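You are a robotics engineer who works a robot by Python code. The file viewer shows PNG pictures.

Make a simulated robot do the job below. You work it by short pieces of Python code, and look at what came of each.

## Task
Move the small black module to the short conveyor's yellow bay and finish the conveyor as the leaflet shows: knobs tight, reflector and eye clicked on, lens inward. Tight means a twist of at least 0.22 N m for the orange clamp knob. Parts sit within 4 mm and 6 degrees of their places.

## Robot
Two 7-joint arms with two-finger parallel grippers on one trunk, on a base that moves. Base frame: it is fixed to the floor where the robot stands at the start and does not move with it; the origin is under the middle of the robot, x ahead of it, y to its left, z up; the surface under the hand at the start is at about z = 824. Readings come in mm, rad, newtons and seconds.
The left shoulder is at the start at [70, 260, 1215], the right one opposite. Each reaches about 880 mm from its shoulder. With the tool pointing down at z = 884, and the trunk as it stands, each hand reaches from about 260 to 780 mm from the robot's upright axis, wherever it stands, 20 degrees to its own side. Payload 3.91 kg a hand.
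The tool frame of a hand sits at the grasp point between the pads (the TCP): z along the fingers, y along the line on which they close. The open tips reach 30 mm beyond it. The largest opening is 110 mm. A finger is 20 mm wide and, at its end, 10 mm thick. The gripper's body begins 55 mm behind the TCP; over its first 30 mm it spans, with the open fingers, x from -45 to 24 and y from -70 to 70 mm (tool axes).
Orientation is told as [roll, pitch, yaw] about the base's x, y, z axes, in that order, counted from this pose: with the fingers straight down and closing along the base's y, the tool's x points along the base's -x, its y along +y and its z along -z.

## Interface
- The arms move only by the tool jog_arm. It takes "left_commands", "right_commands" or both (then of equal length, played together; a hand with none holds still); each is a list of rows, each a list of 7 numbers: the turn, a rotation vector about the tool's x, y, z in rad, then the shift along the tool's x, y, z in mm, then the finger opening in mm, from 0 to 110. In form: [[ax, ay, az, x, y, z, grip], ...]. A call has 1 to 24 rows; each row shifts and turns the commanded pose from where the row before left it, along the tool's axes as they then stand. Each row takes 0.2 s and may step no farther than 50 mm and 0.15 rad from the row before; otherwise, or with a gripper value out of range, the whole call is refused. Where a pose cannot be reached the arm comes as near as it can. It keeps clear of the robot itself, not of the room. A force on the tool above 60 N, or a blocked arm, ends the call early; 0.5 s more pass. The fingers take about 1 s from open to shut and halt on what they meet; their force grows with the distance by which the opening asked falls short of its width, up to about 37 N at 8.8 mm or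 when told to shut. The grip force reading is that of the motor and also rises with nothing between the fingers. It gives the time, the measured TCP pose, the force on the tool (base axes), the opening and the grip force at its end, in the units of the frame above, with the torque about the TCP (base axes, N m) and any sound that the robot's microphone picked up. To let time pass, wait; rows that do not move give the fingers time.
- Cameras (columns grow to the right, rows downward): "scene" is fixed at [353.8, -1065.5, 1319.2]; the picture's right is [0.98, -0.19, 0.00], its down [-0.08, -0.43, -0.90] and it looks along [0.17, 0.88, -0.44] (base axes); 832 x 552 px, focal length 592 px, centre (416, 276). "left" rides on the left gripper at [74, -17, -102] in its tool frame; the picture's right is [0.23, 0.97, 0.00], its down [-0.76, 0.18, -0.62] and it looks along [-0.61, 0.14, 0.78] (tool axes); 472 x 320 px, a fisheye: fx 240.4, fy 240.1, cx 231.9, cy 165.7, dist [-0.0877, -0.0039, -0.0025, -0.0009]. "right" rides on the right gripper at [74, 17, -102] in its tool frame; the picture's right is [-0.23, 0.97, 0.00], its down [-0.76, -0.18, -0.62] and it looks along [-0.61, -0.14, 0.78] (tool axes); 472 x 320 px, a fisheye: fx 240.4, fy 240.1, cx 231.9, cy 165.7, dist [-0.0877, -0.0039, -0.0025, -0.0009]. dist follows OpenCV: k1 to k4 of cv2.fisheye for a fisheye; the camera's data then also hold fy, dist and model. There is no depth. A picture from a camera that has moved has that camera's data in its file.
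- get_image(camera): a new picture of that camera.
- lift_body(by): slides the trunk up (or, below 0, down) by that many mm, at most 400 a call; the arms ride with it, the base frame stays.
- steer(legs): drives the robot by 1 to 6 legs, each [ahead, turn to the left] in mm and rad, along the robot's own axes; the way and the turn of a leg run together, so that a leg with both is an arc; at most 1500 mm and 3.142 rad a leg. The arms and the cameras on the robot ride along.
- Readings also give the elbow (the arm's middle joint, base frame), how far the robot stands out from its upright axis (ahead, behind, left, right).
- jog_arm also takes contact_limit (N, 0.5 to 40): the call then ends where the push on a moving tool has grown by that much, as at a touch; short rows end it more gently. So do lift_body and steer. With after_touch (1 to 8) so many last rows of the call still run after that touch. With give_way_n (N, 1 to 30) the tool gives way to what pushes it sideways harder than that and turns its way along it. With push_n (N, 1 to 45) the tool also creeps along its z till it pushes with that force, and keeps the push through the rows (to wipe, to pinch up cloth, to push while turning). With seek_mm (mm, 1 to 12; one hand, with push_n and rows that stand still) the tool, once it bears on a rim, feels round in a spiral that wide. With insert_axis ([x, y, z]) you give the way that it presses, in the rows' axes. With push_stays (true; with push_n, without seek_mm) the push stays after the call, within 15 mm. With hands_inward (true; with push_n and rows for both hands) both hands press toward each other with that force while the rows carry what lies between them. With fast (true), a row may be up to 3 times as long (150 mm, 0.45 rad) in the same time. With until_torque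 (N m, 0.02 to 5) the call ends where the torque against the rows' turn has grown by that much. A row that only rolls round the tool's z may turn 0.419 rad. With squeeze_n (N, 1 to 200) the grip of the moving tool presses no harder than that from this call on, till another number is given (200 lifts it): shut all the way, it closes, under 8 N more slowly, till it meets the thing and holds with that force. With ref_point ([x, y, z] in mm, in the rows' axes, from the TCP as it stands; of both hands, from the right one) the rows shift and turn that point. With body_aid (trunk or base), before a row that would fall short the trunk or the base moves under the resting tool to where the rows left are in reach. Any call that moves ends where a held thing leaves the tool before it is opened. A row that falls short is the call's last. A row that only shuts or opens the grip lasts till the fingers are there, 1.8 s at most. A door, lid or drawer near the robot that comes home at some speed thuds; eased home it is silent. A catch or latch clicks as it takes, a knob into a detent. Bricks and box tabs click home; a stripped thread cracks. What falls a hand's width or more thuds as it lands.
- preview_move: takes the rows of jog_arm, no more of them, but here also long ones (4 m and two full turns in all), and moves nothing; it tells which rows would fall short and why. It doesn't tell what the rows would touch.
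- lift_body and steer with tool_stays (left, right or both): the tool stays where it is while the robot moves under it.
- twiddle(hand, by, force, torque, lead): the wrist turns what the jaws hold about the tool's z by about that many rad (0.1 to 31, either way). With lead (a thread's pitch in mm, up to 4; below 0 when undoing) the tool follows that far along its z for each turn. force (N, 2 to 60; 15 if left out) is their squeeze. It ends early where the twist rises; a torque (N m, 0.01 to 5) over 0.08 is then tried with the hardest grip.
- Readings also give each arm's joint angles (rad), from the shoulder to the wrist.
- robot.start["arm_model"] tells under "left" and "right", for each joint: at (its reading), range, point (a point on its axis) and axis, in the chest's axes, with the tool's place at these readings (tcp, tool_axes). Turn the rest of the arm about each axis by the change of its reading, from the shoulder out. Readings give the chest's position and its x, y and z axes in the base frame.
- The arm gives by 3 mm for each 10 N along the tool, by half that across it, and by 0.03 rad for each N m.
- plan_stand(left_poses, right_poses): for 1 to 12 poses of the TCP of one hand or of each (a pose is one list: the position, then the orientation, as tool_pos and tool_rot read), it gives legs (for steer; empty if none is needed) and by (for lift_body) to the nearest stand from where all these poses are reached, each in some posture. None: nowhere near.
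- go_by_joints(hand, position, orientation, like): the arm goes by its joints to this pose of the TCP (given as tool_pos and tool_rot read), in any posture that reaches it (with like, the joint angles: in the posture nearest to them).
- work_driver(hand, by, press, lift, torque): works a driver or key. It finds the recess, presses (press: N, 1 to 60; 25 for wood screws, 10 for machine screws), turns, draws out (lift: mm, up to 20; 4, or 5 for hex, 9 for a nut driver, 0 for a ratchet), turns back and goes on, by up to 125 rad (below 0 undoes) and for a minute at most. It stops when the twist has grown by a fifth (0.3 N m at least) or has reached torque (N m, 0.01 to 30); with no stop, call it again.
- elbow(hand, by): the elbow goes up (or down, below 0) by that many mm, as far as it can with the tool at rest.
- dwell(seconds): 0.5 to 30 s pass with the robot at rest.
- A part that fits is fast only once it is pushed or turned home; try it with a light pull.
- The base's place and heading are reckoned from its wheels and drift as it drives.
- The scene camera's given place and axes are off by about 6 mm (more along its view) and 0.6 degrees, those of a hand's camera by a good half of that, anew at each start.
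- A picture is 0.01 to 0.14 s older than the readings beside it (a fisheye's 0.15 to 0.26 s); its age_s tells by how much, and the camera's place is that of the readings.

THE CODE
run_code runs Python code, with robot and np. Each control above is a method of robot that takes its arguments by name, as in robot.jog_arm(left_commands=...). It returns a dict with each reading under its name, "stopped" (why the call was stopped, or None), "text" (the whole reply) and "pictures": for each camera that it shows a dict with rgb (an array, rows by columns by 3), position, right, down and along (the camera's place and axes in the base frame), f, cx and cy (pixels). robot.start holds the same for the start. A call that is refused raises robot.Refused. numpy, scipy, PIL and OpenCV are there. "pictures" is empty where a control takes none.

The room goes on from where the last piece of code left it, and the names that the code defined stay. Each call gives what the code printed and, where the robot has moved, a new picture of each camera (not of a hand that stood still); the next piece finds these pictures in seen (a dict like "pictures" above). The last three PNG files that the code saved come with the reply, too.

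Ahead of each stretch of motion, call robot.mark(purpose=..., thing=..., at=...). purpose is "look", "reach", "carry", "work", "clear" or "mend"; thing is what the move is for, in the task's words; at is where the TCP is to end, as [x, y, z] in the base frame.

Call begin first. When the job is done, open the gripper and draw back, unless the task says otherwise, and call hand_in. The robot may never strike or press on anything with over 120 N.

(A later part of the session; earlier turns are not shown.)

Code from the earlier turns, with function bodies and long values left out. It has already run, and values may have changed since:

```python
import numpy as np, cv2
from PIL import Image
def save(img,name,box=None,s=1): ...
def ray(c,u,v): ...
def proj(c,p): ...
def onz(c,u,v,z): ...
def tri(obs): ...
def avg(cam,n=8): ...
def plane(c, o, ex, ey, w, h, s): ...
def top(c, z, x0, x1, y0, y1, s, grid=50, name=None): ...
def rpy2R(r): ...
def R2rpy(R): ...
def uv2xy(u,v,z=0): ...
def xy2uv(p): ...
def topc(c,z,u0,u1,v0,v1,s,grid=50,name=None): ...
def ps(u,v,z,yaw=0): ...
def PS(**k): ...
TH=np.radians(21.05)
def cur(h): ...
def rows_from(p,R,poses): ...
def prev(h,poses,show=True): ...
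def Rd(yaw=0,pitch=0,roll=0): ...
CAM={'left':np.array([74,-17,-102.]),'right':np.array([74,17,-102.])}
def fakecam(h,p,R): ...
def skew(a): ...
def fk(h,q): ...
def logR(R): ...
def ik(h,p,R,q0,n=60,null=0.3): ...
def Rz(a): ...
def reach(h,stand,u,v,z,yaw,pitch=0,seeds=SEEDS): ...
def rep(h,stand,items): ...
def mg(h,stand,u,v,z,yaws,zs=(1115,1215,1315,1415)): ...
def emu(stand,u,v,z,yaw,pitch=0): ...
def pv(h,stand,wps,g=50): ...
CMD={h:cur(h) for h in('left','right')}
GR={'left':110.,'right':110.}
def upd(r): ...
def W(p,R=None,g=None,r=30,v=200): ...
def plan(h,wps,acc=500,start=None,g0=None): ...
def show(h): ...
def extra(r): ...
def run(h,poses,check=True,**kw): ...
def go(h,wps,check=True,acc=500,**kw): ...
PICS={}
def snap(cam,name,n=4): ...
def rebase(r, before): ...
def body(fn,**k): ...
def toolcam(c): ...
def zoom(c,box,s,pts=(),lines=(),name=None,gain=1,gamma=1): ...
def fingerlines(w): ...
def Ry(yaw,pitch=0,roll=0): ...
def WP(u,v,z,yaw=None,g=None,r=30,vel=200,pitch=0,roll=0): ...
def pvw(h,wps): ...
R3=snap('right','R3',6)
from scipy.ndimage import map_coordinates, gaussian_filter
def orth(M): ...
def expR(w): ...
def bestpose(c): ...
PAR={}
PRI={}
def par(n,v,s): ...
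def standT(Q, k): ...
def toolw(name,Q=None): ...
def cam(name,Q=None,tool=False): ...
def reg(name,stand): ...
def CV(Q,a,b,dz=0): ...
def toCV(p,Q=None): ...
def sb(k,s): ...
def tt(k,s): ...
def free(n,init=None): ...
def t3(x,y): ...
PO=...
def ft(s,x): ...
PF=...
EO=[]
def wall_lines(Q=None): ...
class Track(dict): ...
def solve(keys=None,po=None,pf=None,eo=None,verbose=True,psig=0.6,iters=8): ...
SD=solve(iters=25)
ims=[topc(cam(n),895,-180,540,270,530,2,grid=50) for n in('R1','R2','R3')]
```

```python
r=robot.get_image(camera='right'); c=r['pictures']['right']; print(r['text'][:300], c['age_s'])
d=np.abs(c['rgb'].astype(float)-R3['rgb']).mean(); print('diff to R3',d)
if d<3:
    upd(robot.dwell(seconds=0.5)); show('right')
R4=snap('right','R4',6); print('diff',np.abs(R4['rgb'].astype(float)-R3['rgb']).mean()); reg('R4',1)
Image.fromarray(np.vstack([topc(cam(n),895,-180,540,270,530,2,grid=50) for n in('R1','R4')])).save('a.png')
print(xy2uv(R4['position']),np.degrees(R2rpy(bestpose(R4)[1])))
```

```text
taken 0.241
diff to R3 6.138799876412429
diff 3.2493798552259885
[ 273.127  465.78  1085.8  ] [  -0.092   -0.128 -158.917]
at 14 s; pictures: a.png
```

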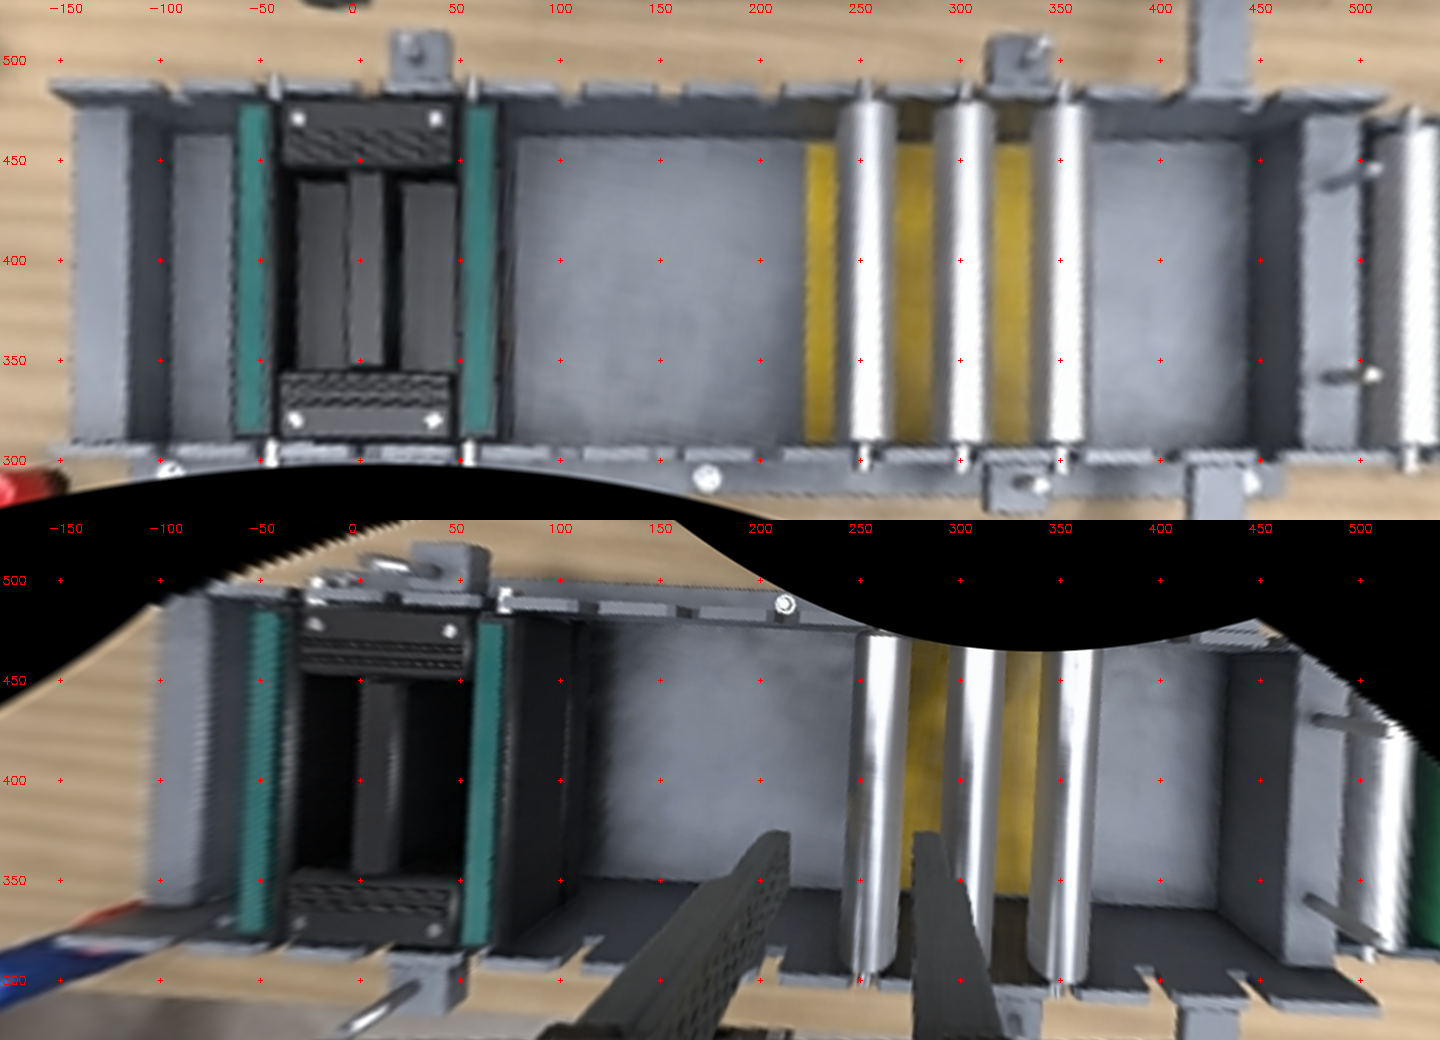

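```python
upd(robot.dwell(seconds=0.5)); show('right')
R4=snap('right','R4',6); reg('R4',1); print('diff',np.abs(R4['rgb'].astype(float)-R3['rgb']).mean(),R4['age_s'])
Image.fromarray(np.vstack([topc(cam(n),895,-180,540,270,530,2,grid=50) for n in('R1','R4')])).save('a.png')
print(xy2uv(R4['position']),np.degrees(R2rpy(bestpose(R4)[1])))
```

```text
right t 14.3 uvz [254.5 392.3 984.5] rpy [  -0.11   -0.11 -179.82] err [ 0.5 -0.7 -0.5] F [-0.1 -0.3  0.4] T [ 0.02 -0.03  0.02] w 41.5 gf 0.0 q [ 1.6   0.67 -2.15  2.31 -1.11 -0.34  0.02] stop None
diff 11.24986537782486 0.253
[ 272.904  465.759 1086.   ] [  -0.092   -0.128 -158.807]
at 14 s; pictures: scene, a.png
```

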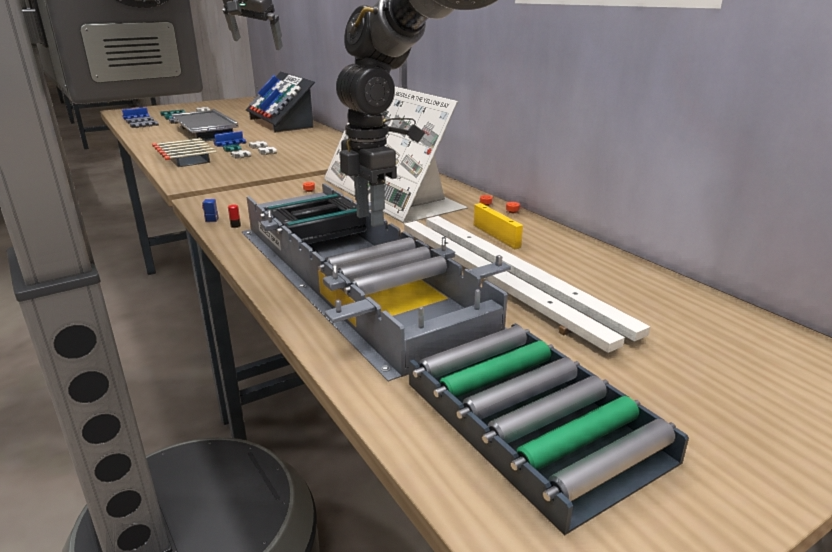

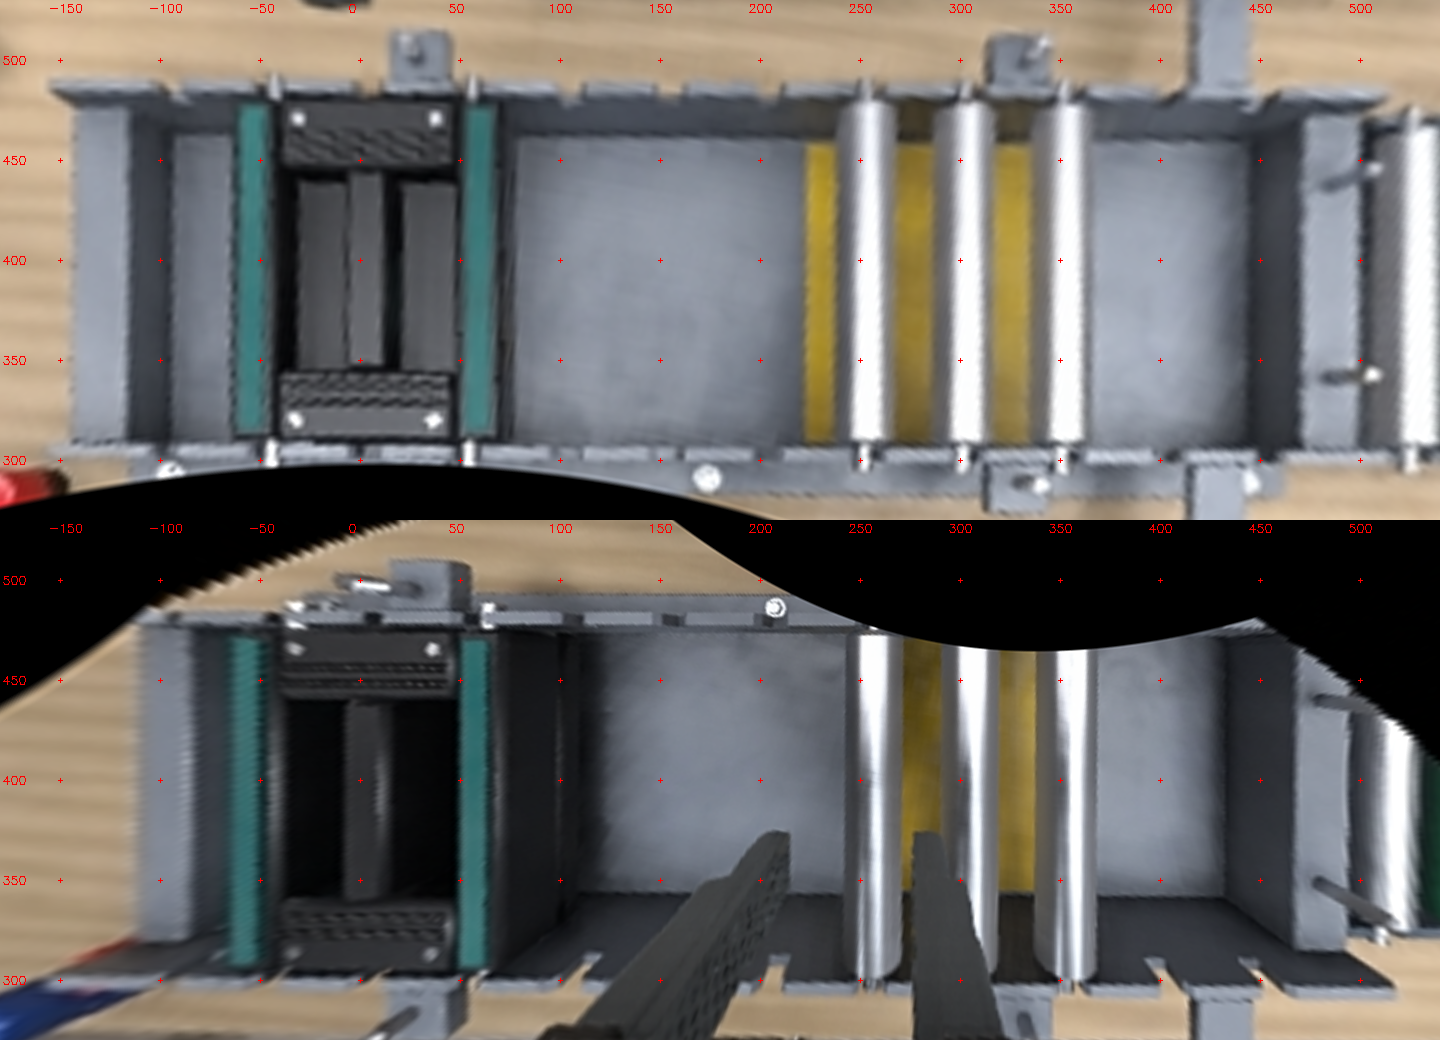

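```python
def loosen(n,sp,sr): PRI['pic_'+n]=(np.zeros(6),np.array([sp]*3+[sr]*3))
loosen('R2',5,.03); PRI['pic_R2'][1][3:5]=.004; loosen('R3',6,.06); PRI['pic_R3'][1][3:5]=.004; loosen('L1',5,.02); PRI['pic_R1'][1][5]=.004
PO+=[('R4',sb(11,-1),tuple(proj(cam('R4'),uv2xy(398,390+(1080-1040-50-0)*0-79.5,895)))),][:0]
par('floor',[-65],[6]); par('rol',[-10,15],[3,.7]); par('yel',[340,460,83],[8,8,4]); par('ends',[-60,610],[6,6])
SOLID=dict(rollers=[8,9,10],module=3,extra=[])
BODY={'right':np.array([[0,320],[40,240],[76,212],[200,200],[300,183],[380,167],[392,163],[404,183],[404,220],[430,260],[430,320]]),
      'left':np.array([[0,320],[42,205],[55,165],[80,166],[90,178],[160,196],[240,210],[320,219],[380,218],[398,262],[408,320]])}
def boxhit(o,d,lo,hi,tmax):
    with np.errstate(divide='ignore',invalid='ignore'):
        t0=(lo-o)/d; t1=(hi-o)/d
    tn=np.nanmax(np.minimum(t0,t1),1); tf=np.nanmin(np.maximum(t0,t1),1); return (tn<tf)&(tn<tmax)&(tf>0)
def visible(n,X,tool=False):
    c=cam(n,tool=tool); uv=proj(c,X); Hh,Ww=c['rgb'].shape[:2]
    ok=(uv[:,0]>4)&(uv[:,0]<Ww-5)&(uv[:,1]>4)&(uv[:,1]<Hh-5)
    if 'hand' in c:
        ok&=np.hypot(uv[:,0]-232,uv[:,1]-166)<222
        ok&=np.array([cv2.pointPolygonTest(BODY[c['hand']].astype(np.float32),(float(a),float(b)),True)<-3 for a,b in uv])
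        if tool: return ok
        p,R=toolw(n); o=R.T@(c['position']-p); d=(X-p)@R-o; w=c['w']/2
        for s in(1,-1):
            for (t,z0,z1) in((12,-60,33),(17,-60,3)):
                a,b=sorted([s*(w-2),s*(w+t)]); ok&=~boxhit(o,d,np.array([-12.5,a,z0]),np.array([12.5,b,z1]),1)
        for lo,hi in c.get('held',[]): ok&=~boxhit(o,d,np.array(lo),np.array(hi),1)
    o=toCV(c['position']); d=np.array([toCV(x) for x in X])-o; tm=1-2.0/np.linalg.norm(d,axis=1); S=c.get('solid',SOLID)
    hi_,ho=PAR['hw']; sw,cw,dp,cd=PAR['slot']; bx=[]
    for s in(1,-1):
        a,b=sorted([s*(hi_+.4),s*(ho-.4)]); bx.append(([-60,a,-70],[610,b,-dp-.4]))
        for k in range(-1,12): bx.append(([50*k+sw+1,a,-dp],[50*k+50-sw-1,b,-.4]))
    bx+=[([-52,-88,-70],[-22,88,-12]),([573,-88,-70],[603,88,-12])]
    if S['module']: a=50*(S['module']-1); bx.append(([a-73,-86,-62],[a+73,86,10])); bx+=[([a+s*50-6,-103,-16],[a+s*50+6,103,-3]) for s in(1,-1)]
    bx+=S['extra']
    for lo,hi in bx: ok&=~boxhit(o,d,np.array(lo,float),np.array(hi,float),tm)
    for k in S['rollers']:
        for rad,hl in((PAR['rol'][1]-.5,85),(6,103)):
            oc=o[[0,2]]-[50*(k-1),PAR['rol'][0]]; dd=d[:,[0,2]]; A=(dd**2).sum(1); Bq=dd@oc; D=Bq**2-A*(oc@oc-rad**2)
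            for sg in(-1,0):
                t=(-Bq+sg*np.sqrt(np.maximum(D,0)))/A; ok&=~((D>0)&(t<tm)&(np.abs(o[1]+t*d[:,1])<hl))
    return ok
def measure(n,fn,tan,tool=False,rng=2.5,thr=6,sig=0.6,vis=True,pol=0):
    # fn(Q,c): sample points; tan: direction of the edge there
    c=cam(n,tool=tool); X=fn(PAR,c); uv=proj(c,X); t=proj(c,X+np.asarray(tan)*0.5)-uv; t/=np.linalg.norm(t,axis=1)[:,None]+1e-12; nn=np.c_[-t[:,1],t[:,0]]
    ok=visible(n,X,tool) if vis else np.ones(len(X),bool)
    if 'lin' not in PICS[n]: PICS[n]['lin']=gaussian_filter(PICS[n]['rgb'].astype(float),(0.5,0.5,0))
    ss=np.arange(-rng-.75,rng+.76,.25); G=uv[:,None,None,:]+ss[None,:,None,None]*nn[:,None,None,:]+np.array([-1,0,1.])[None,None,:,None]*t[:,None,None,:]
    pr=np.stack([map_coordinates(PICS[n]['lin'][...,k],[G[...,1],G[...,0]],order=1,mode='nearest').mean(2) for k in range(3)],-1)
    df=pr[:,4:]-pr[:,:-4]; g=np.sqrt((df**2).mean(-1)); sm=ss[2:-2]
    if pol: g=g*(np.sign(df.sum(-1))==pol)
    pk=(g[:,1:-1]>=g[:,:-2])&(g[:,1:-1]>g[:,2:]); sc_=g[:,1:-1]*pk*np.exp(-.5*(sm[1:-1]/(rng*.7))**2); i=sc_.argmax(1)+1; ar=np.arange(len(X))
    ok&=(sc_.max(1)>0)&(g[ar,i]>thr)
    wgt=np.clip(g-0.6*g[ar,i][:,None],0,None)*(np.abs(sm[None]-sm[i][:,None])<1.3); s=(wgt*sm).sum(1)/(wgt.sum(1)+1e-9)
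    if ok.sum()==0: return []
    return [(n,(lambda Q,c,fn=fn,ok=ok:fn(Q,c)[ok]),(uv+s[:,None]*nn)[ok],nn[ok],sig,tool)]
EU,EV,EZ=uv2xy(1,0),uv2xy(0,1),np.array([0,0,1.])
TA=np.concatenate([50*k+np.array([15,25,35.]) for k in range(-1,12)]); SA=50.*np.arange(12)
def cylsil(c,A,axis,r,side):
    o=A-c['position']; o=o-np.outer(o@axis,axis); D=np.linalg.norm(o,axis=1)[:,None]; e=o/D; n=np.cross(axis,e)*side
    return A+r*(n*np.sqrt(1-(r/D)**2)-e*(r/D))
def conv_edges(n,rng=2.5):
    E=[]; S=PICS[n].get('solid',SOLID); o=toCV(cam(n)['position'])
    for s in(1,-1):
        for j in(0,1): E+=measure(n,lambda Q,c,s=s,j=j:CV(Q,TA,s*Q['hw'][j],0),EU,rng=rng)
        inner=s*o[1]<PAR['hw'][0]-15
        if inner:
            E+=measure(n,lambda Q,c,s=s:CV(Q,np.r_[-10:330:15,470:560:15],s*Q['hw'][0],Q['floor'][0]),EU,rng=rng,sig=1.0)
        if s*o[1]<20:
            fr=np.array([50.*k for k in range(12) if k+1 not in S['rollers'] and not(S['module'] and abs(k+1-S['module'])<=1)])
            if len(fr):
              E+=measure(n,lambda Q,c,s=s,fr=fr:CV(Q,fr,s*Q['hw'][0],-Q['slot'][2]),EU,rng=rng)
              for e in(1,-1):
                # the slot's side as seen against what lies behind: inner edge on the side turned away, outer edge on the other
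                jj=np.where(e*(fr-o[0])>0,1,0)
                E+=measure(n,lambda Q,c,s=s,e=e,fr=fr,jj=jj:CV(Q,fr+e*Q['slot'][0],s*Q['hw'][jj],-7),EZ,rng=rng,sig=.5)
    for k in S['rollers']:
        for sd in(1,-1): E+=measure(n,lambda Q,c,k=k,sd=sd:cylsil(c,CV(Q,50*(k-1),np.arange(-70,71,14.),Q['rol'][0]),CV(Q,0,1)-CV(Q,0,0),Q['rol'][1],sd),EV,rng=rng,sig=1.0)
    for j in(0,1): E+=measure(n,lambda Q,c,j=j:CV(Q,Q['yel'][j],np.arange(-70,71,14.),Q['floor'][0]),EV,rng=rng,thr=12)
    return E
def fing_edges(n,rng=2.5):
    E=[]; c=PICS[n]; w=c['w']/2; cy=CAM[c['hand']][1]; zs=np.arange(-15,27,4.)
    for s in(1,-1):
        if s*cy<w-12:
            E+=measure(n,lambda Q,c,s=s:np.c_[np.full(len(zs),-Q['fing'][0]),np.full(len(zs),s*w),zs],[0,0,1],True,rng,thr=12)
            E+=measure(n,lambda Q,c,s=s:np.c_[np.arange(-6,7,3.),np.full(5,s*w),np.full(5,Q['fing'][1])],[1,0,0],True,rng,thr=12)
        E+=measure(n,lambda Q,c,s=s:np.c_[np.full(3,Q['fing'][0]),s*(w+np.array([2.5,4,5.5])),np.full(3,Q['fing'][1])],[0,1,0],True,rng,thr=12)
        E+=measure(n,lambda Q,c,s=s:np.c_[np.full(5,Q['fing'][0]),np.full(5,s*(w+Q['fing'][2])),np.arange(6,23,4.)],[0,0,1],True,rng,thr=12)
    return E
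PF=[]
PF=[('R1',ft(1,1),(310.5,96.8)),('R1',ft(1,-1),(312.5,124.3)),('R1',ft(-1,1),(142.2,132.3)),('R1',ft(-1,-1),(152,153.5))]
PAR['conv'][:]=[-96,392,-0.008,895]; PAR['hw'][:]=[87,93]
SD=solve(iters=15); print(PAR['conv'],PAR['hw'],PAR['cam_right'],PAR['pic_R2'],PAR['pic_R3'])
ims=[zoom(cam(n),(0,0,472,220),3,lines=wall_lines()+[CV(PAR,[PAR['yel'][0]]*2+[PAR['yel'][1]]*2,[83,-83,-83,83],PAR['floor'][0])]+[CV(PAR,[-20,570],s*PAR['hw'][0],PAR['floor'][0]) for s in(1,-1)],gamma=0.8) for n in('R1','R2','R4')]
Image.fromarray(np.vstack(ims)).save('a.png')
```

```text
it 3 n 68 median |r| 0.138 prior 6.6
[-94.539 394.05   -0.007 898.15 ] [87.061 93.061] [-4.253  3.091  1.709  0.    -0.    -0.004] [ 1.156 -0.303 -1.009 -0.001 -0.001 -0.001] [1.998 0.803 2.924 0.002 0.    0.042]
at 14 s; pictures: a.png
```

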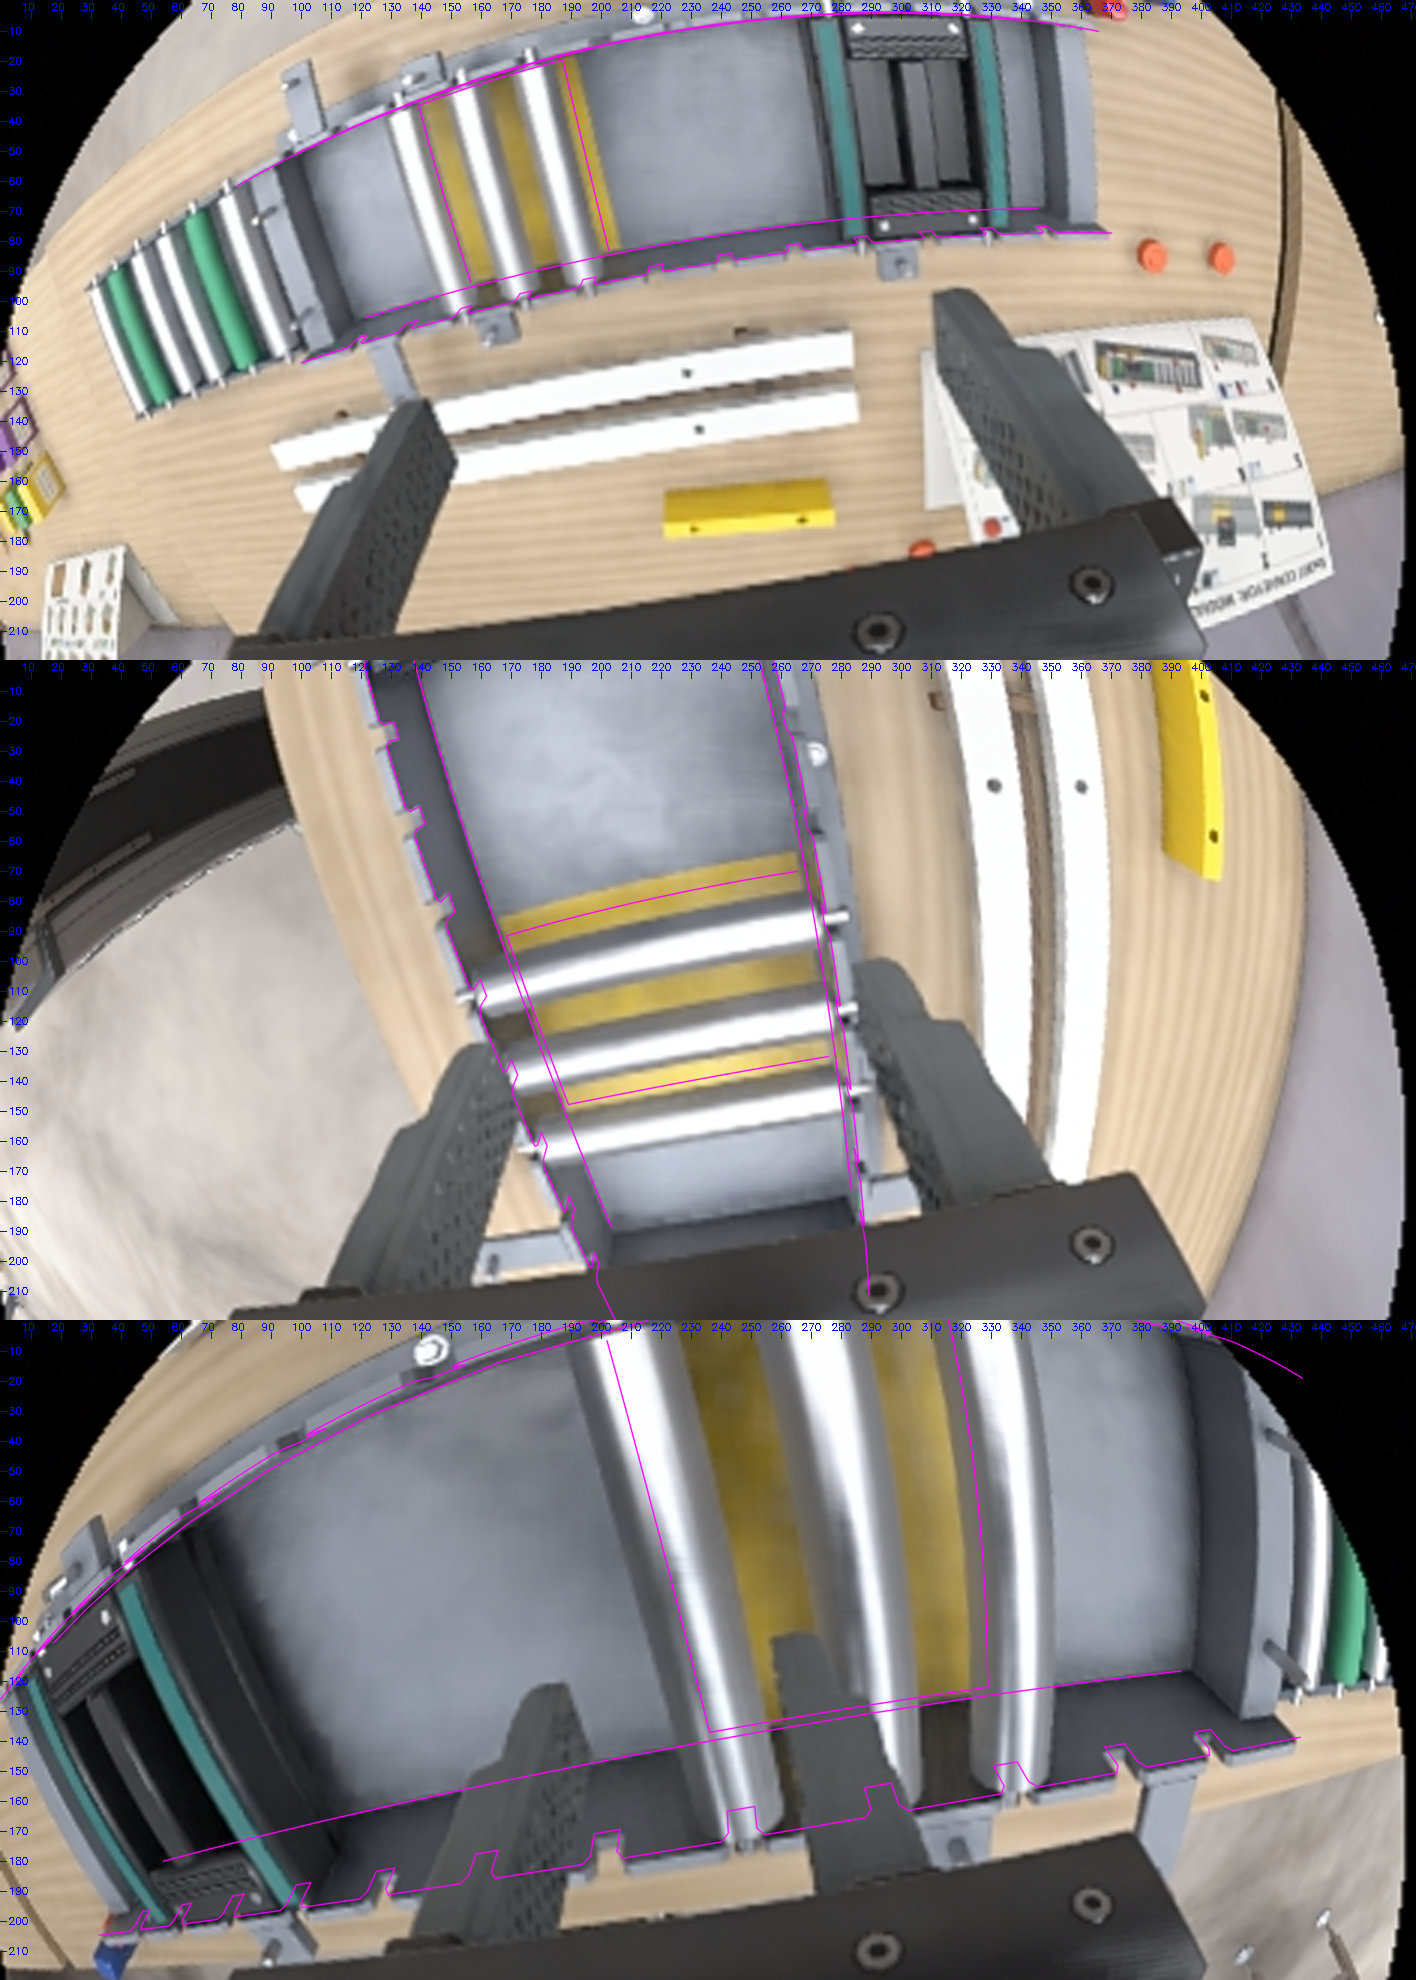

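```python
par('yel',[326,474,83],[8,8,4]); par('floor',[-68],[6])
PF=[]; names=['R1','R2','R4']
for n in PICS: PICS[n]['solid']=dict(rollers=[8,9,10],module=3,extra=[])
for rng in(3,2,1.5):
    EO=sum([conv_edges(n,rng)+fing_edges(n,rng) for n in names],[]); SD=solve(iters=6)
for k in('cam_right','conv','hw','slot','fing','rol','floor','yel','pic_R1','pic_R2','pic_R4'): print(k,PAR[k],'+-',SD[k])
def edgeplot(n,box,s,name=None,eo=None):
    im=zoom(cam(n),box,s,gamma=0.8)
    for m,fn,uv,nn,sg,t in (EO if eo is None else eo):
        if m!=n: continue
        c=cam(n,tool=t); r=((proj(c,fn(PAR,c))-uv)*nn).sum(1)
        for p,e in zip(uv,r): cv2.circle(im,tuple(((p-box[:2]+.5)*s).round().astype(int).tolist()),2,(0,255,0) if abs(e)<.4 else (255,160,0) if abs(e)<.8 else (255,0,0),-1)
    if name: Image.fromarray(im).save(name)
    return im
Image.fromarray(np.vstack([edgeplot(n,(0,0,472,215),3) for n in names])).save('a.png')
```

```text
it 5 n 740 median |r| 0.175 prior 13.0
it 4 n 734 median |r| 0.125 prior 13.0
it 3 n 724 median |r| 0.118 prior 12.7
cam_right [-4.772  3.488  0.995  0.     0.003 -0.002] +- [0.22  0.257 0.564 0.001 0.002 0.002]
conv [-94.133 392.751  -0.008 899.043] +- [0.435 0.806 0.002 0.846]
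hw [87.631 93.753] +- [0.161 0.176]
slot [ 5.462  7.5   17.105  4.   ] +- [0.206 1.5   0.467 2.   ]
fing [ 9.594 29.978  9.272] +- [0.1   0.493 0.172]
rol [-11.858  14.94 ] +- [0.577 0.101]
floor [-69.717] +- [0.769]
yel [329.921 474.     83.   ] +- [0.376 8.    4.   ]
pic_R1 [-0.4   -0.237  0.118 -0.     0.    -0.001] +- [0.464 0.447 0.444 0.001 0.001 0.001]
pic_R2 [ 0.095 -0.745 -0.252 -0.004 -0.     0.002] +- [0.835 0.768 0.595 0.003 0.003 0.002]
pic_R4 [ 0.4    0.248 -0.145 -0.    -0.    -0.   ] +- [0.462 0.444 0.441 0.001 0.001 0.001]
at 14 s; pictures: a.png
```

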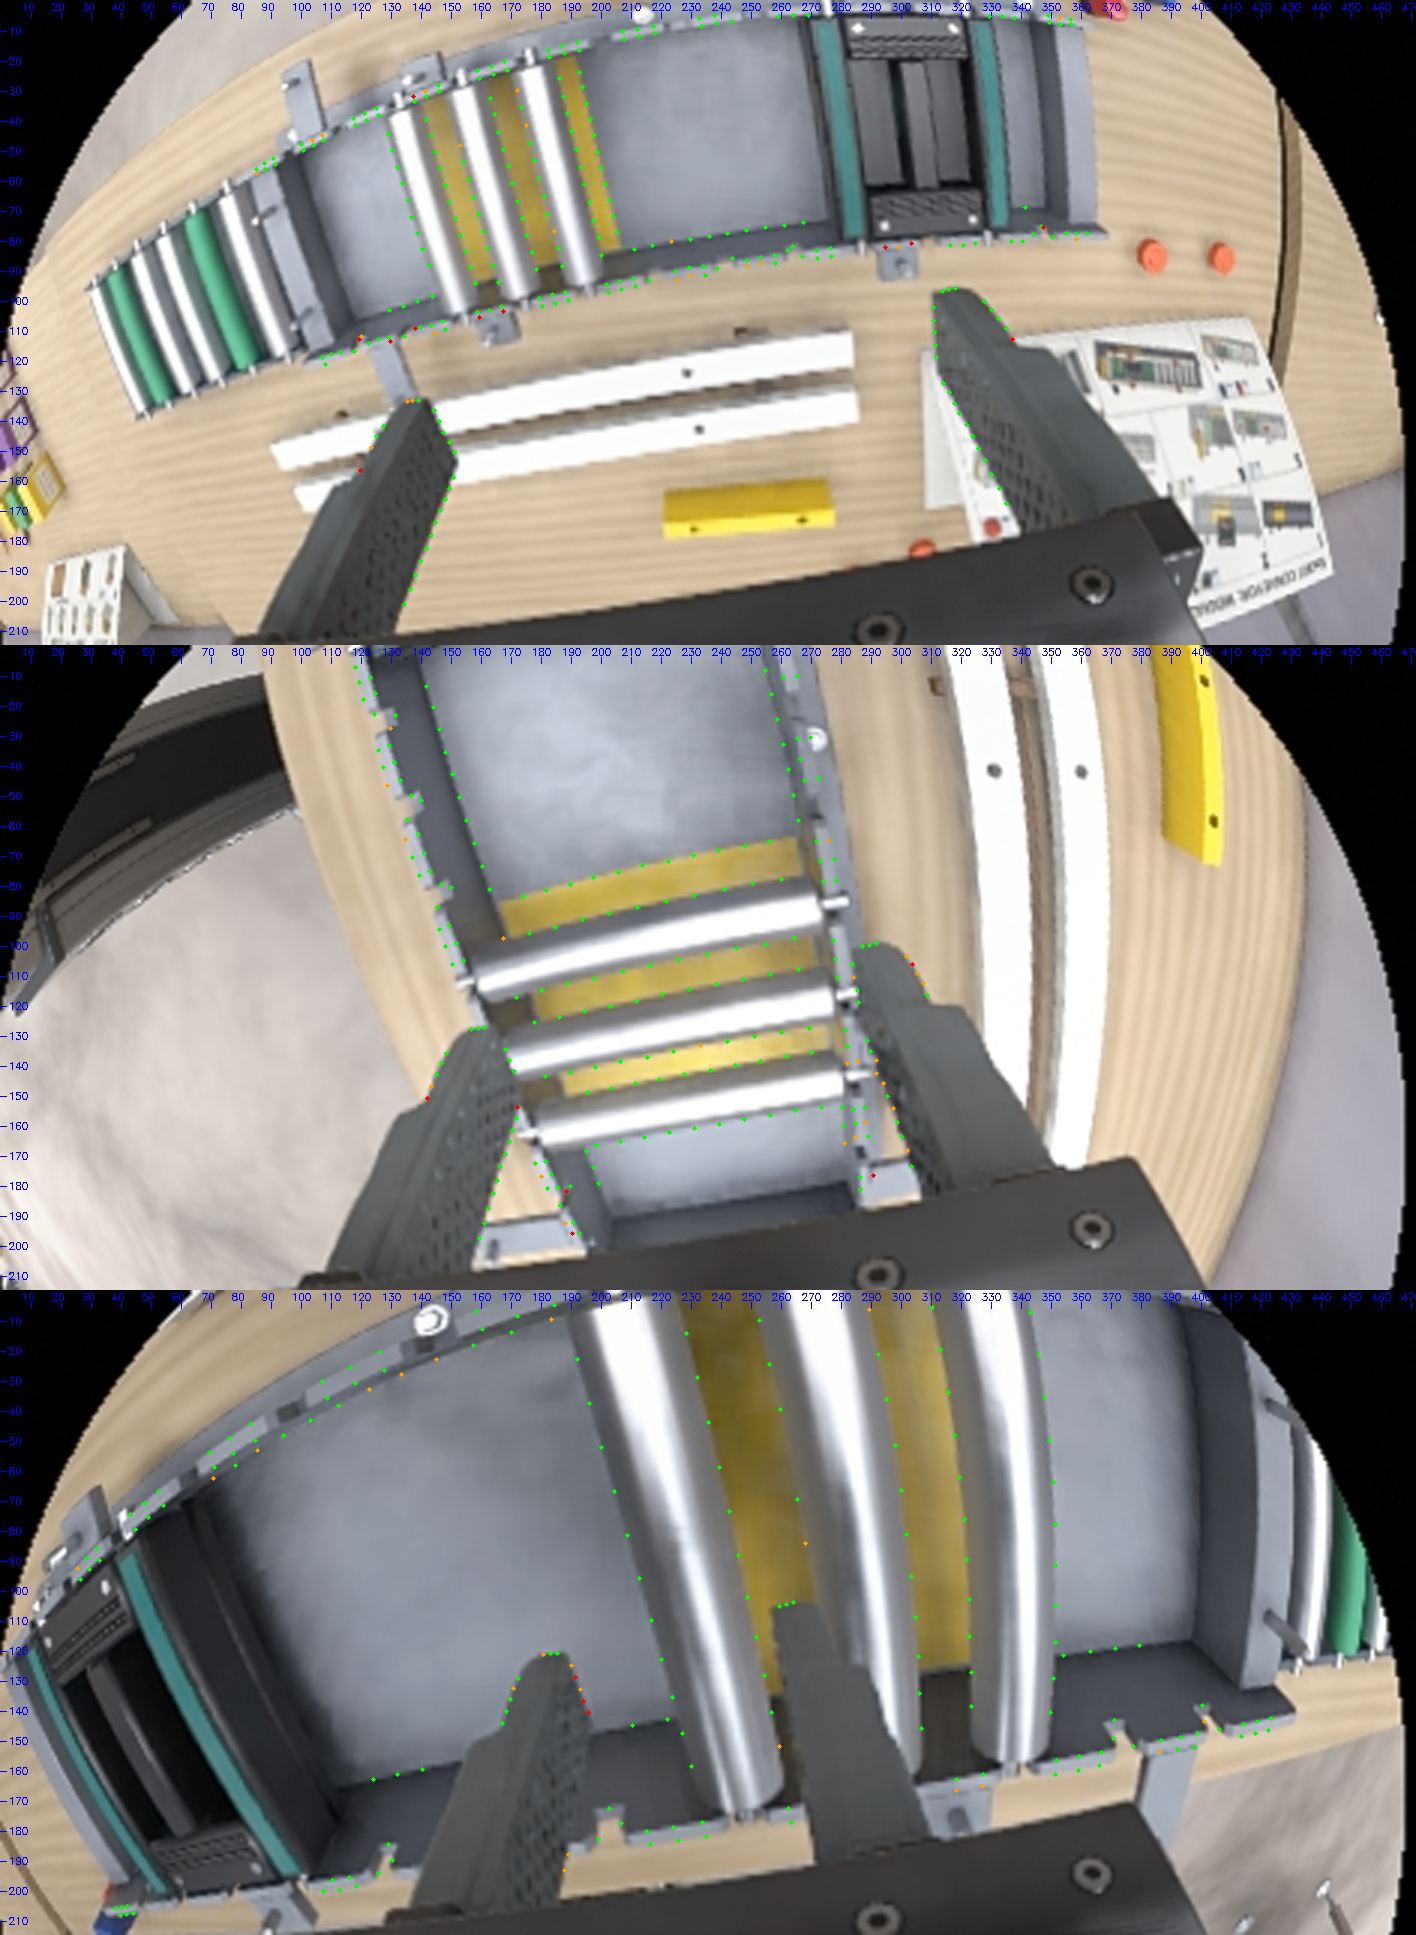

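```python
E1=list(EO)
PAR['stand0'][:]=[0,0,-0.008]
def fitpic(n,keys,rngs=(5,3,2,1.5),fing=False):
    for rng in rngs:
        E=conv_edges(n,rng)+(fing_edges(n,rng+1) if fing else []); sd=solve(keys,po=[],pf=[],eo=E,iters=5,verbose=(rng==rngs[-1]))
    print(n,{k:PAR[k] for k in keys}); return E
Ea=fitpic('R0',['stand0'])
def ftl(s,x): return ft(s,x)
PFL=[('L0',ft(-1,1),t3(440,305)),('L0',ft(-1,-1),t3(437,382)),('L0',ft(1,1),t3(950,409)),('L0',ft(1,-1),t3(921,467))]
solve(['cam_left'],po=[],pf=PFL,eo=[]); print(PAR['cam_left'])
Eb=fitpic('L0',['cam_left'],fing=True)
Ec=fitpic('S1',['cam_scene'],rngs=(6,4,3,2,1.5))
EO=E1+Ea+Eb+Ec+fing_edges('R0',1.5)+fing_edges('L1',2); SD=solve(iters=6)
for k in('cam_right','cam_left','cam_scene','stand0','conv','hw','slot','fing','rol','floor','yel','pic_R1','pic_R2','pic_R4'): print(k,PAR[k],'+-',SD[k])
Image.fromarray(np.vstack([edgeplot(n,(0,0,472,215),3) for n in('R0','L0')])).save('a.png')
edgeplot('S1',(230,170,530,390),4,'b.png');
```

```text
it 1 n 172 median |r| 0.158 prior 0.4
R0 {'stand0': array([ 1.657, -3.074, -0.003])}
it 5 n 8 median |r| 0.521 prior 1.9
[-1.892  0.426  3.594 -0.    -0.001  0.002]
it 1 n 220 median |r| 0.187 prior 4.4
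L0 {'cam_left': array([-1.135,  0.267,  4.115, -0.004, -0.007,  0.004])}
it 4 n 199 median |r| 0.423 prior 4.0
S1 {'cam_scene': array([-7.885, -9.649, -1.251,  0.002,  0.007, -0.007])}
it 5 n 1403 median |r| 0.138 prior 20.4
cam_right [-4.631  3.24   0.852 -0.     0.002 -0.004] +- [0.184 0.205 0.529 0.001 0.001 0.001]
cam_left [-1.557  0.269  3.662 -0.002 -0.004  0.002] +- [0.276 0.294 0.561 0.002 0.002 0.001]
cam_scene [-4.634 -5.839 -2.769  0.002  0.008 -0.005] +- [3.106 2.68  3.783 0.003 0.003 0.003]
stand0 [ 1.703 -2.556 -0.004] +- [0.699 0.688 0.002]
conv [-94.179 392.187  -0.005 899.381] +- [0.429 0.665 0.002 0.726]
hw [87.553 93.65 ] +- [0.118 0.131]
slot [ 5.613  7.5   16.944  4.   ] +- [0.179 1.5   0.394 2.   ]
fing [ 9.565 29.867  9.117] +- [0.064 0.485 0.122]
rol [-12.343  14.967] +- [0.385 0.087]
floor [-68.639] +- [0.445]
yel [329.526 473.507  83.   ] +- [0.256 0.691 4.   ]
pic_R1 [-0.516 -0.274  0.01  -0.     0.001 -0.001] +- [0.455 0.438 0.426 0.001 0.001 0.001]
pic_R2 [ 0.197 -0.603 -0.391 -0.003  0.     0.002] +- [0.824 0.759 0.543 0.003 0.003 0.002]
pic_R4 [ 0.55   0.329 -0.213  0.     0.    -0.   ] +- [0.453 0.435 0.383 0.001 0.001 0.001]
at 14 s; pictures: a.png, b.png
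```

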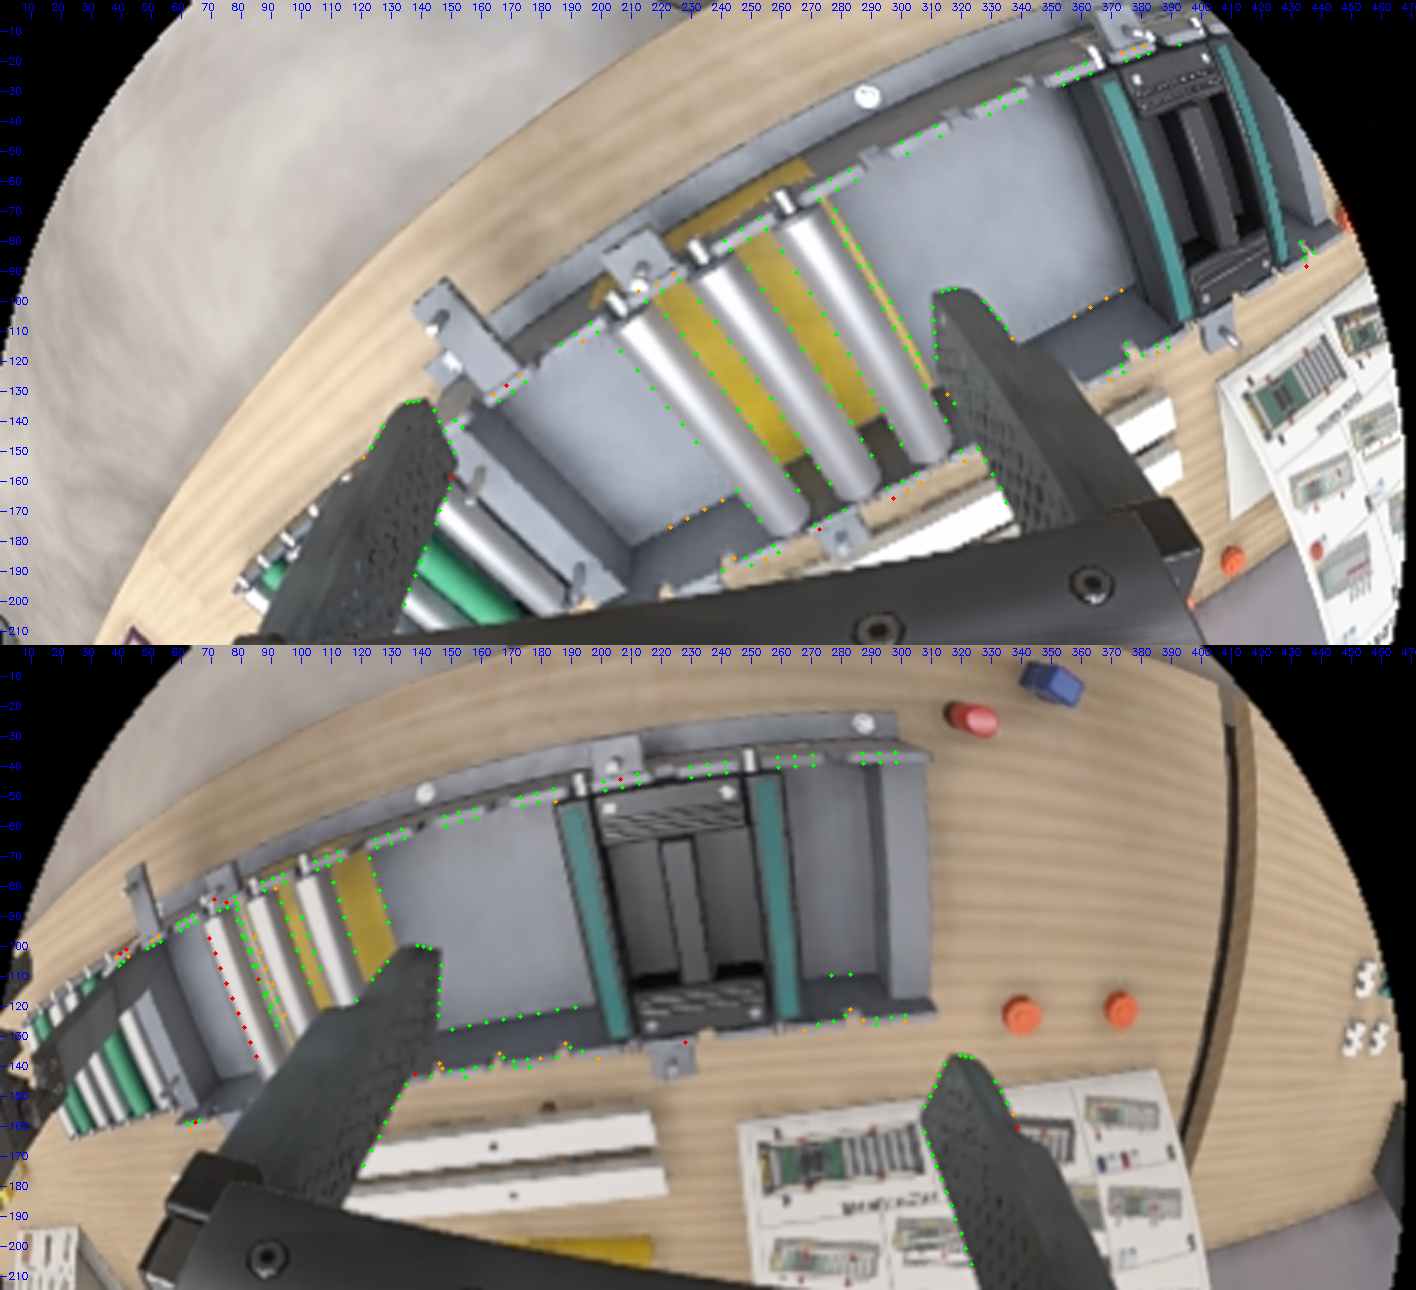

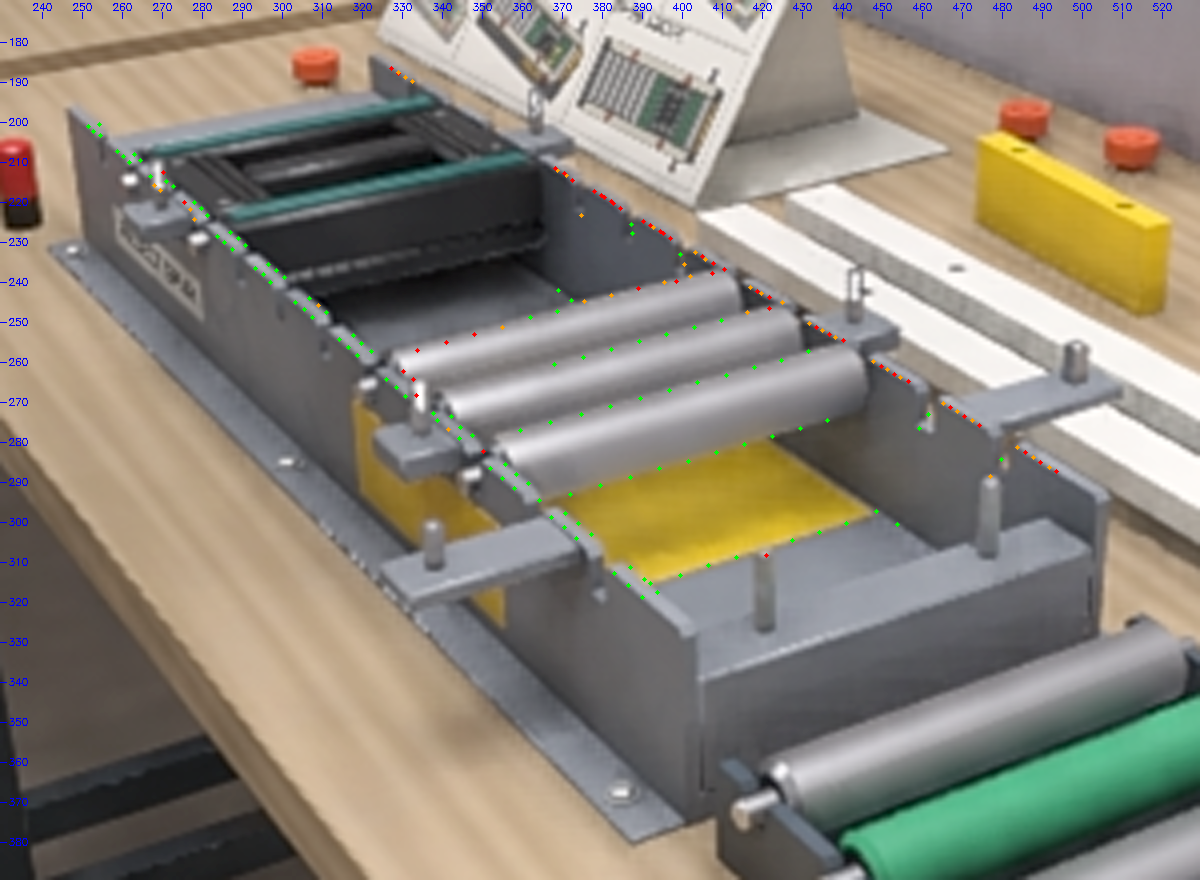

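```python
EO=E1+Ea+Eb+fing_edges('R0',1.5)+fing_edges('L1',2); SD=solve(iters=5); print(PAR['conv'],PAR['cam_right'])
STAND=1
def toS(p,R=None):
    Rs,ts=standT(PAR,STAND); return (Rs.T@(p-ts),None if R is None else Rs.T@R)
def CW(a,b,z,yaw=-180,g=None,r=30,vel=200,pitch=0,roll=0):
    p=CV(PAR,a,b,0).copy(); p[2]=z; p,R=toS(p,None if yaw is None else Rd(TH+PAR['conv'][2]+np.radians(yaw),np.radians(pitch),np.radians(roll))); return W(p,R,g,r,vel)
def still(h,poses,n): return poses+[poses[-1]]*n
def go(h,wps,check=True,acc=500,rest=0,**kw):
    ps_=plan(h,wps,acc); ps_=still(h,ps_,rest)
    return run(h,ps_,check,**kw)
def run(h,poses,check=True,**kw):
    n=int(np.ceil(len(poses)/24)); sz=int(np.ceil(len(poses)/n))
    for k in range(0,len(poses),sz):
        part=poses[k:k+sz]; rows=rows_from(*CMD[h],part)
        if check:
            t=robot.preview_move(**{h+'_commands':rows})['text']
            if 'every row is in reach' not in t: raise RuntimeError('NOT RUN: '+t)
        r=robot.jog_arm(**{h+'_commands':rows},**kw); upd(r); extra(r)
        GR[h]=part[-1][2]
        if r['stopped']:
            CMD[h]=cur(h); show(h); return r
        CMD[h]=(np.array(part[-1][0]),part[-1][1])
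    show(h); return r
def extra(r):
    keys=('time_s','left_','right_','trunk','robot x','stands','chest','left joints allow','right joints allow')
    t=[l for l in r['text'].split('\n') if not l.startswith(keys)]
    if t: print('  |',' / '.join(t))
def grip(h,g,n=1,**kw): return run(h,[CMD[h]+(g,)]*n,check=False,**kw)
def where(h):
    p,R=cur(h); Rs,ts=standT(PAR,STAND); q=toCV(Rs@p+ts); q[2]+=PAR['conv'][3]; return q.round(1)
ZG=905
robot.mark(purpose='reach',thing='steel roller in the yellow bay',at=CW(350,0,ZG)['p'].tolist())
go('right',[CW(350,0,945,g=39,r=15),CW(350,0,ZG,vel=70)])
print(where('right'))
grip('right',0,3); print(where('right'))
```

```text
it 3 n 1204 median |r| 0.121 prior 18.5
[-94.149 392.284  -0.006 899.222] [-4.656  3.287  0.86  -0.     0.002 -0.004]
right t 15.7 uvz [256.3 389.  904.1] rpy [  -0.11   -0.17 -180.33] err [ 0.5 -1.2 -0.9] F [0.9 0.3 0.4] T [-0.03  0.01  0.01] w 39.5 gf 0.1 q [ 1.4   0.65 -2.19  2.12 -0.99 -0.47 -0.16] stop None
[350.5  -1.2 904.1]
right t 16.9 uvz [256.  389.1 904.1] rpy [  -0.11   -0.17 -180.33] err [ 0.2 -1.1 -0.9] F [-0.4 -0.1  0.4] T [ 0.    0.03 -0.04] w 28.9 gf 36.8 q [ 1.4   0.65 -2.19  2.12 -0.99 -0.47 -0.16] stop None
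[350.2  -1.1 904.1]
at 17 s; pictures: scene, right
```

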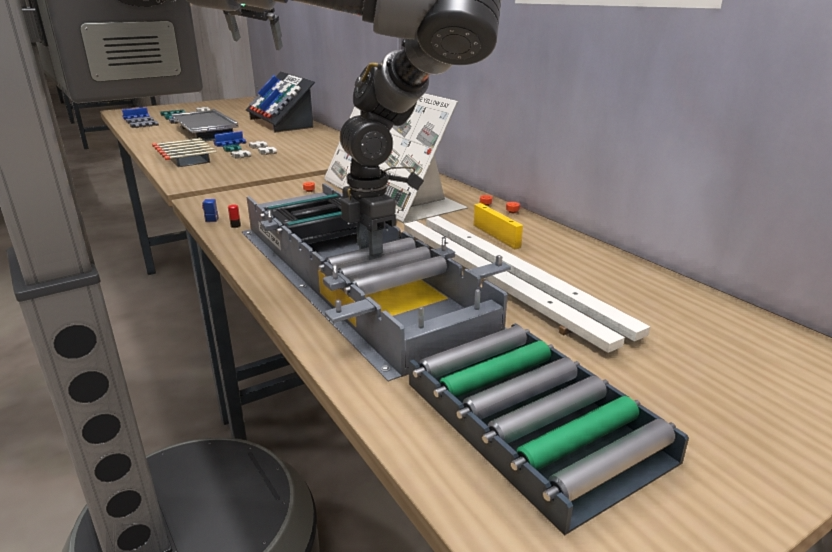

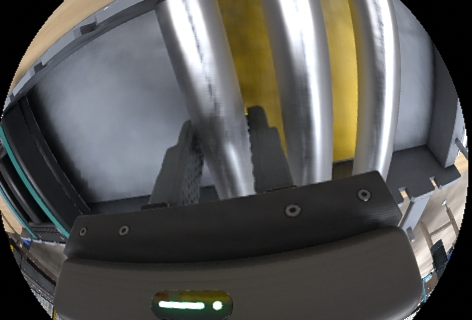

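```python
robot.mark(purpose='carry',thing='steel roller',at=CW(0,0,ZG)['p'].tolist())
go('right',[CW(350,0,935,vel=90,r=5),CW(350,0,978,r=35),CW(0,0,978,r=35),CW(0,0,932,vel=110)],rest=2)
print(where('right'))
def locate(name,h='right',held=(),solid=None,rngs=(3,2,1.5),fitp=True):
    c=snap(h,name,4); reg(name,STAND); c['held']=list(held); c['solid']=dict(solid or SOLID); c['cmd']=CMD[h]
    PRI0=PRI['pic_'+name]; loosen(name,1.5,.003)
    for rng in rngs:
        E=conv_edges(name,rng); sd=solve(['pic_'+name],po=[],pf=[],eo=E,iters=5,verbose=(rng==rngs[-1]))
    c['E']=E; p,R=toolw(name); q=toCV(p); q[2]+=PAR['conv'][3]
    print(name,'seen at',q.round(2),'rpy',np.degrees(R2rpy(R)-[0,0,TH+PAR['conv'][2]]).round(2),'corr',xy2uv(PAR['pic_'+name][:3]).round(2),'sd',sd['pic_'+name][:3].round(2))
    return q,R
HR=[([-105,-17,1],[105,17,35])]
SOLID['rollers']=[9,10]
locate('R5',held=HR); edgeplot('R5',(0,0,472,230),3,'a.png',PICS['R5']['E']);
```

```text
right t 20.6 uvz [-93.8 391.8 933. ] rpy [  -0.29    0.   -180.33] err [ 0.3 -0.4  1. ] F [ 0.4  0.5 -1.2] T [ 0.01 -0.   -0.01] w 28.9 gf 37.5 q [ 1.43 -0.3  -2.04  1.56 -1.14 -0.13  0.33] stop None
[  0.3  -0.4 933. ]
it 1 n 19 median |r| 0.194 prior 0.7
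R5 seen at [  1.32  -1.15 932.49] rpy [  -0.23   -0.04 -180.  ] corr [ 1.17 -0.32  0.02] sd [0.4  0.92 0.75]
at 21 s; pictures: scene, right, a.png
```

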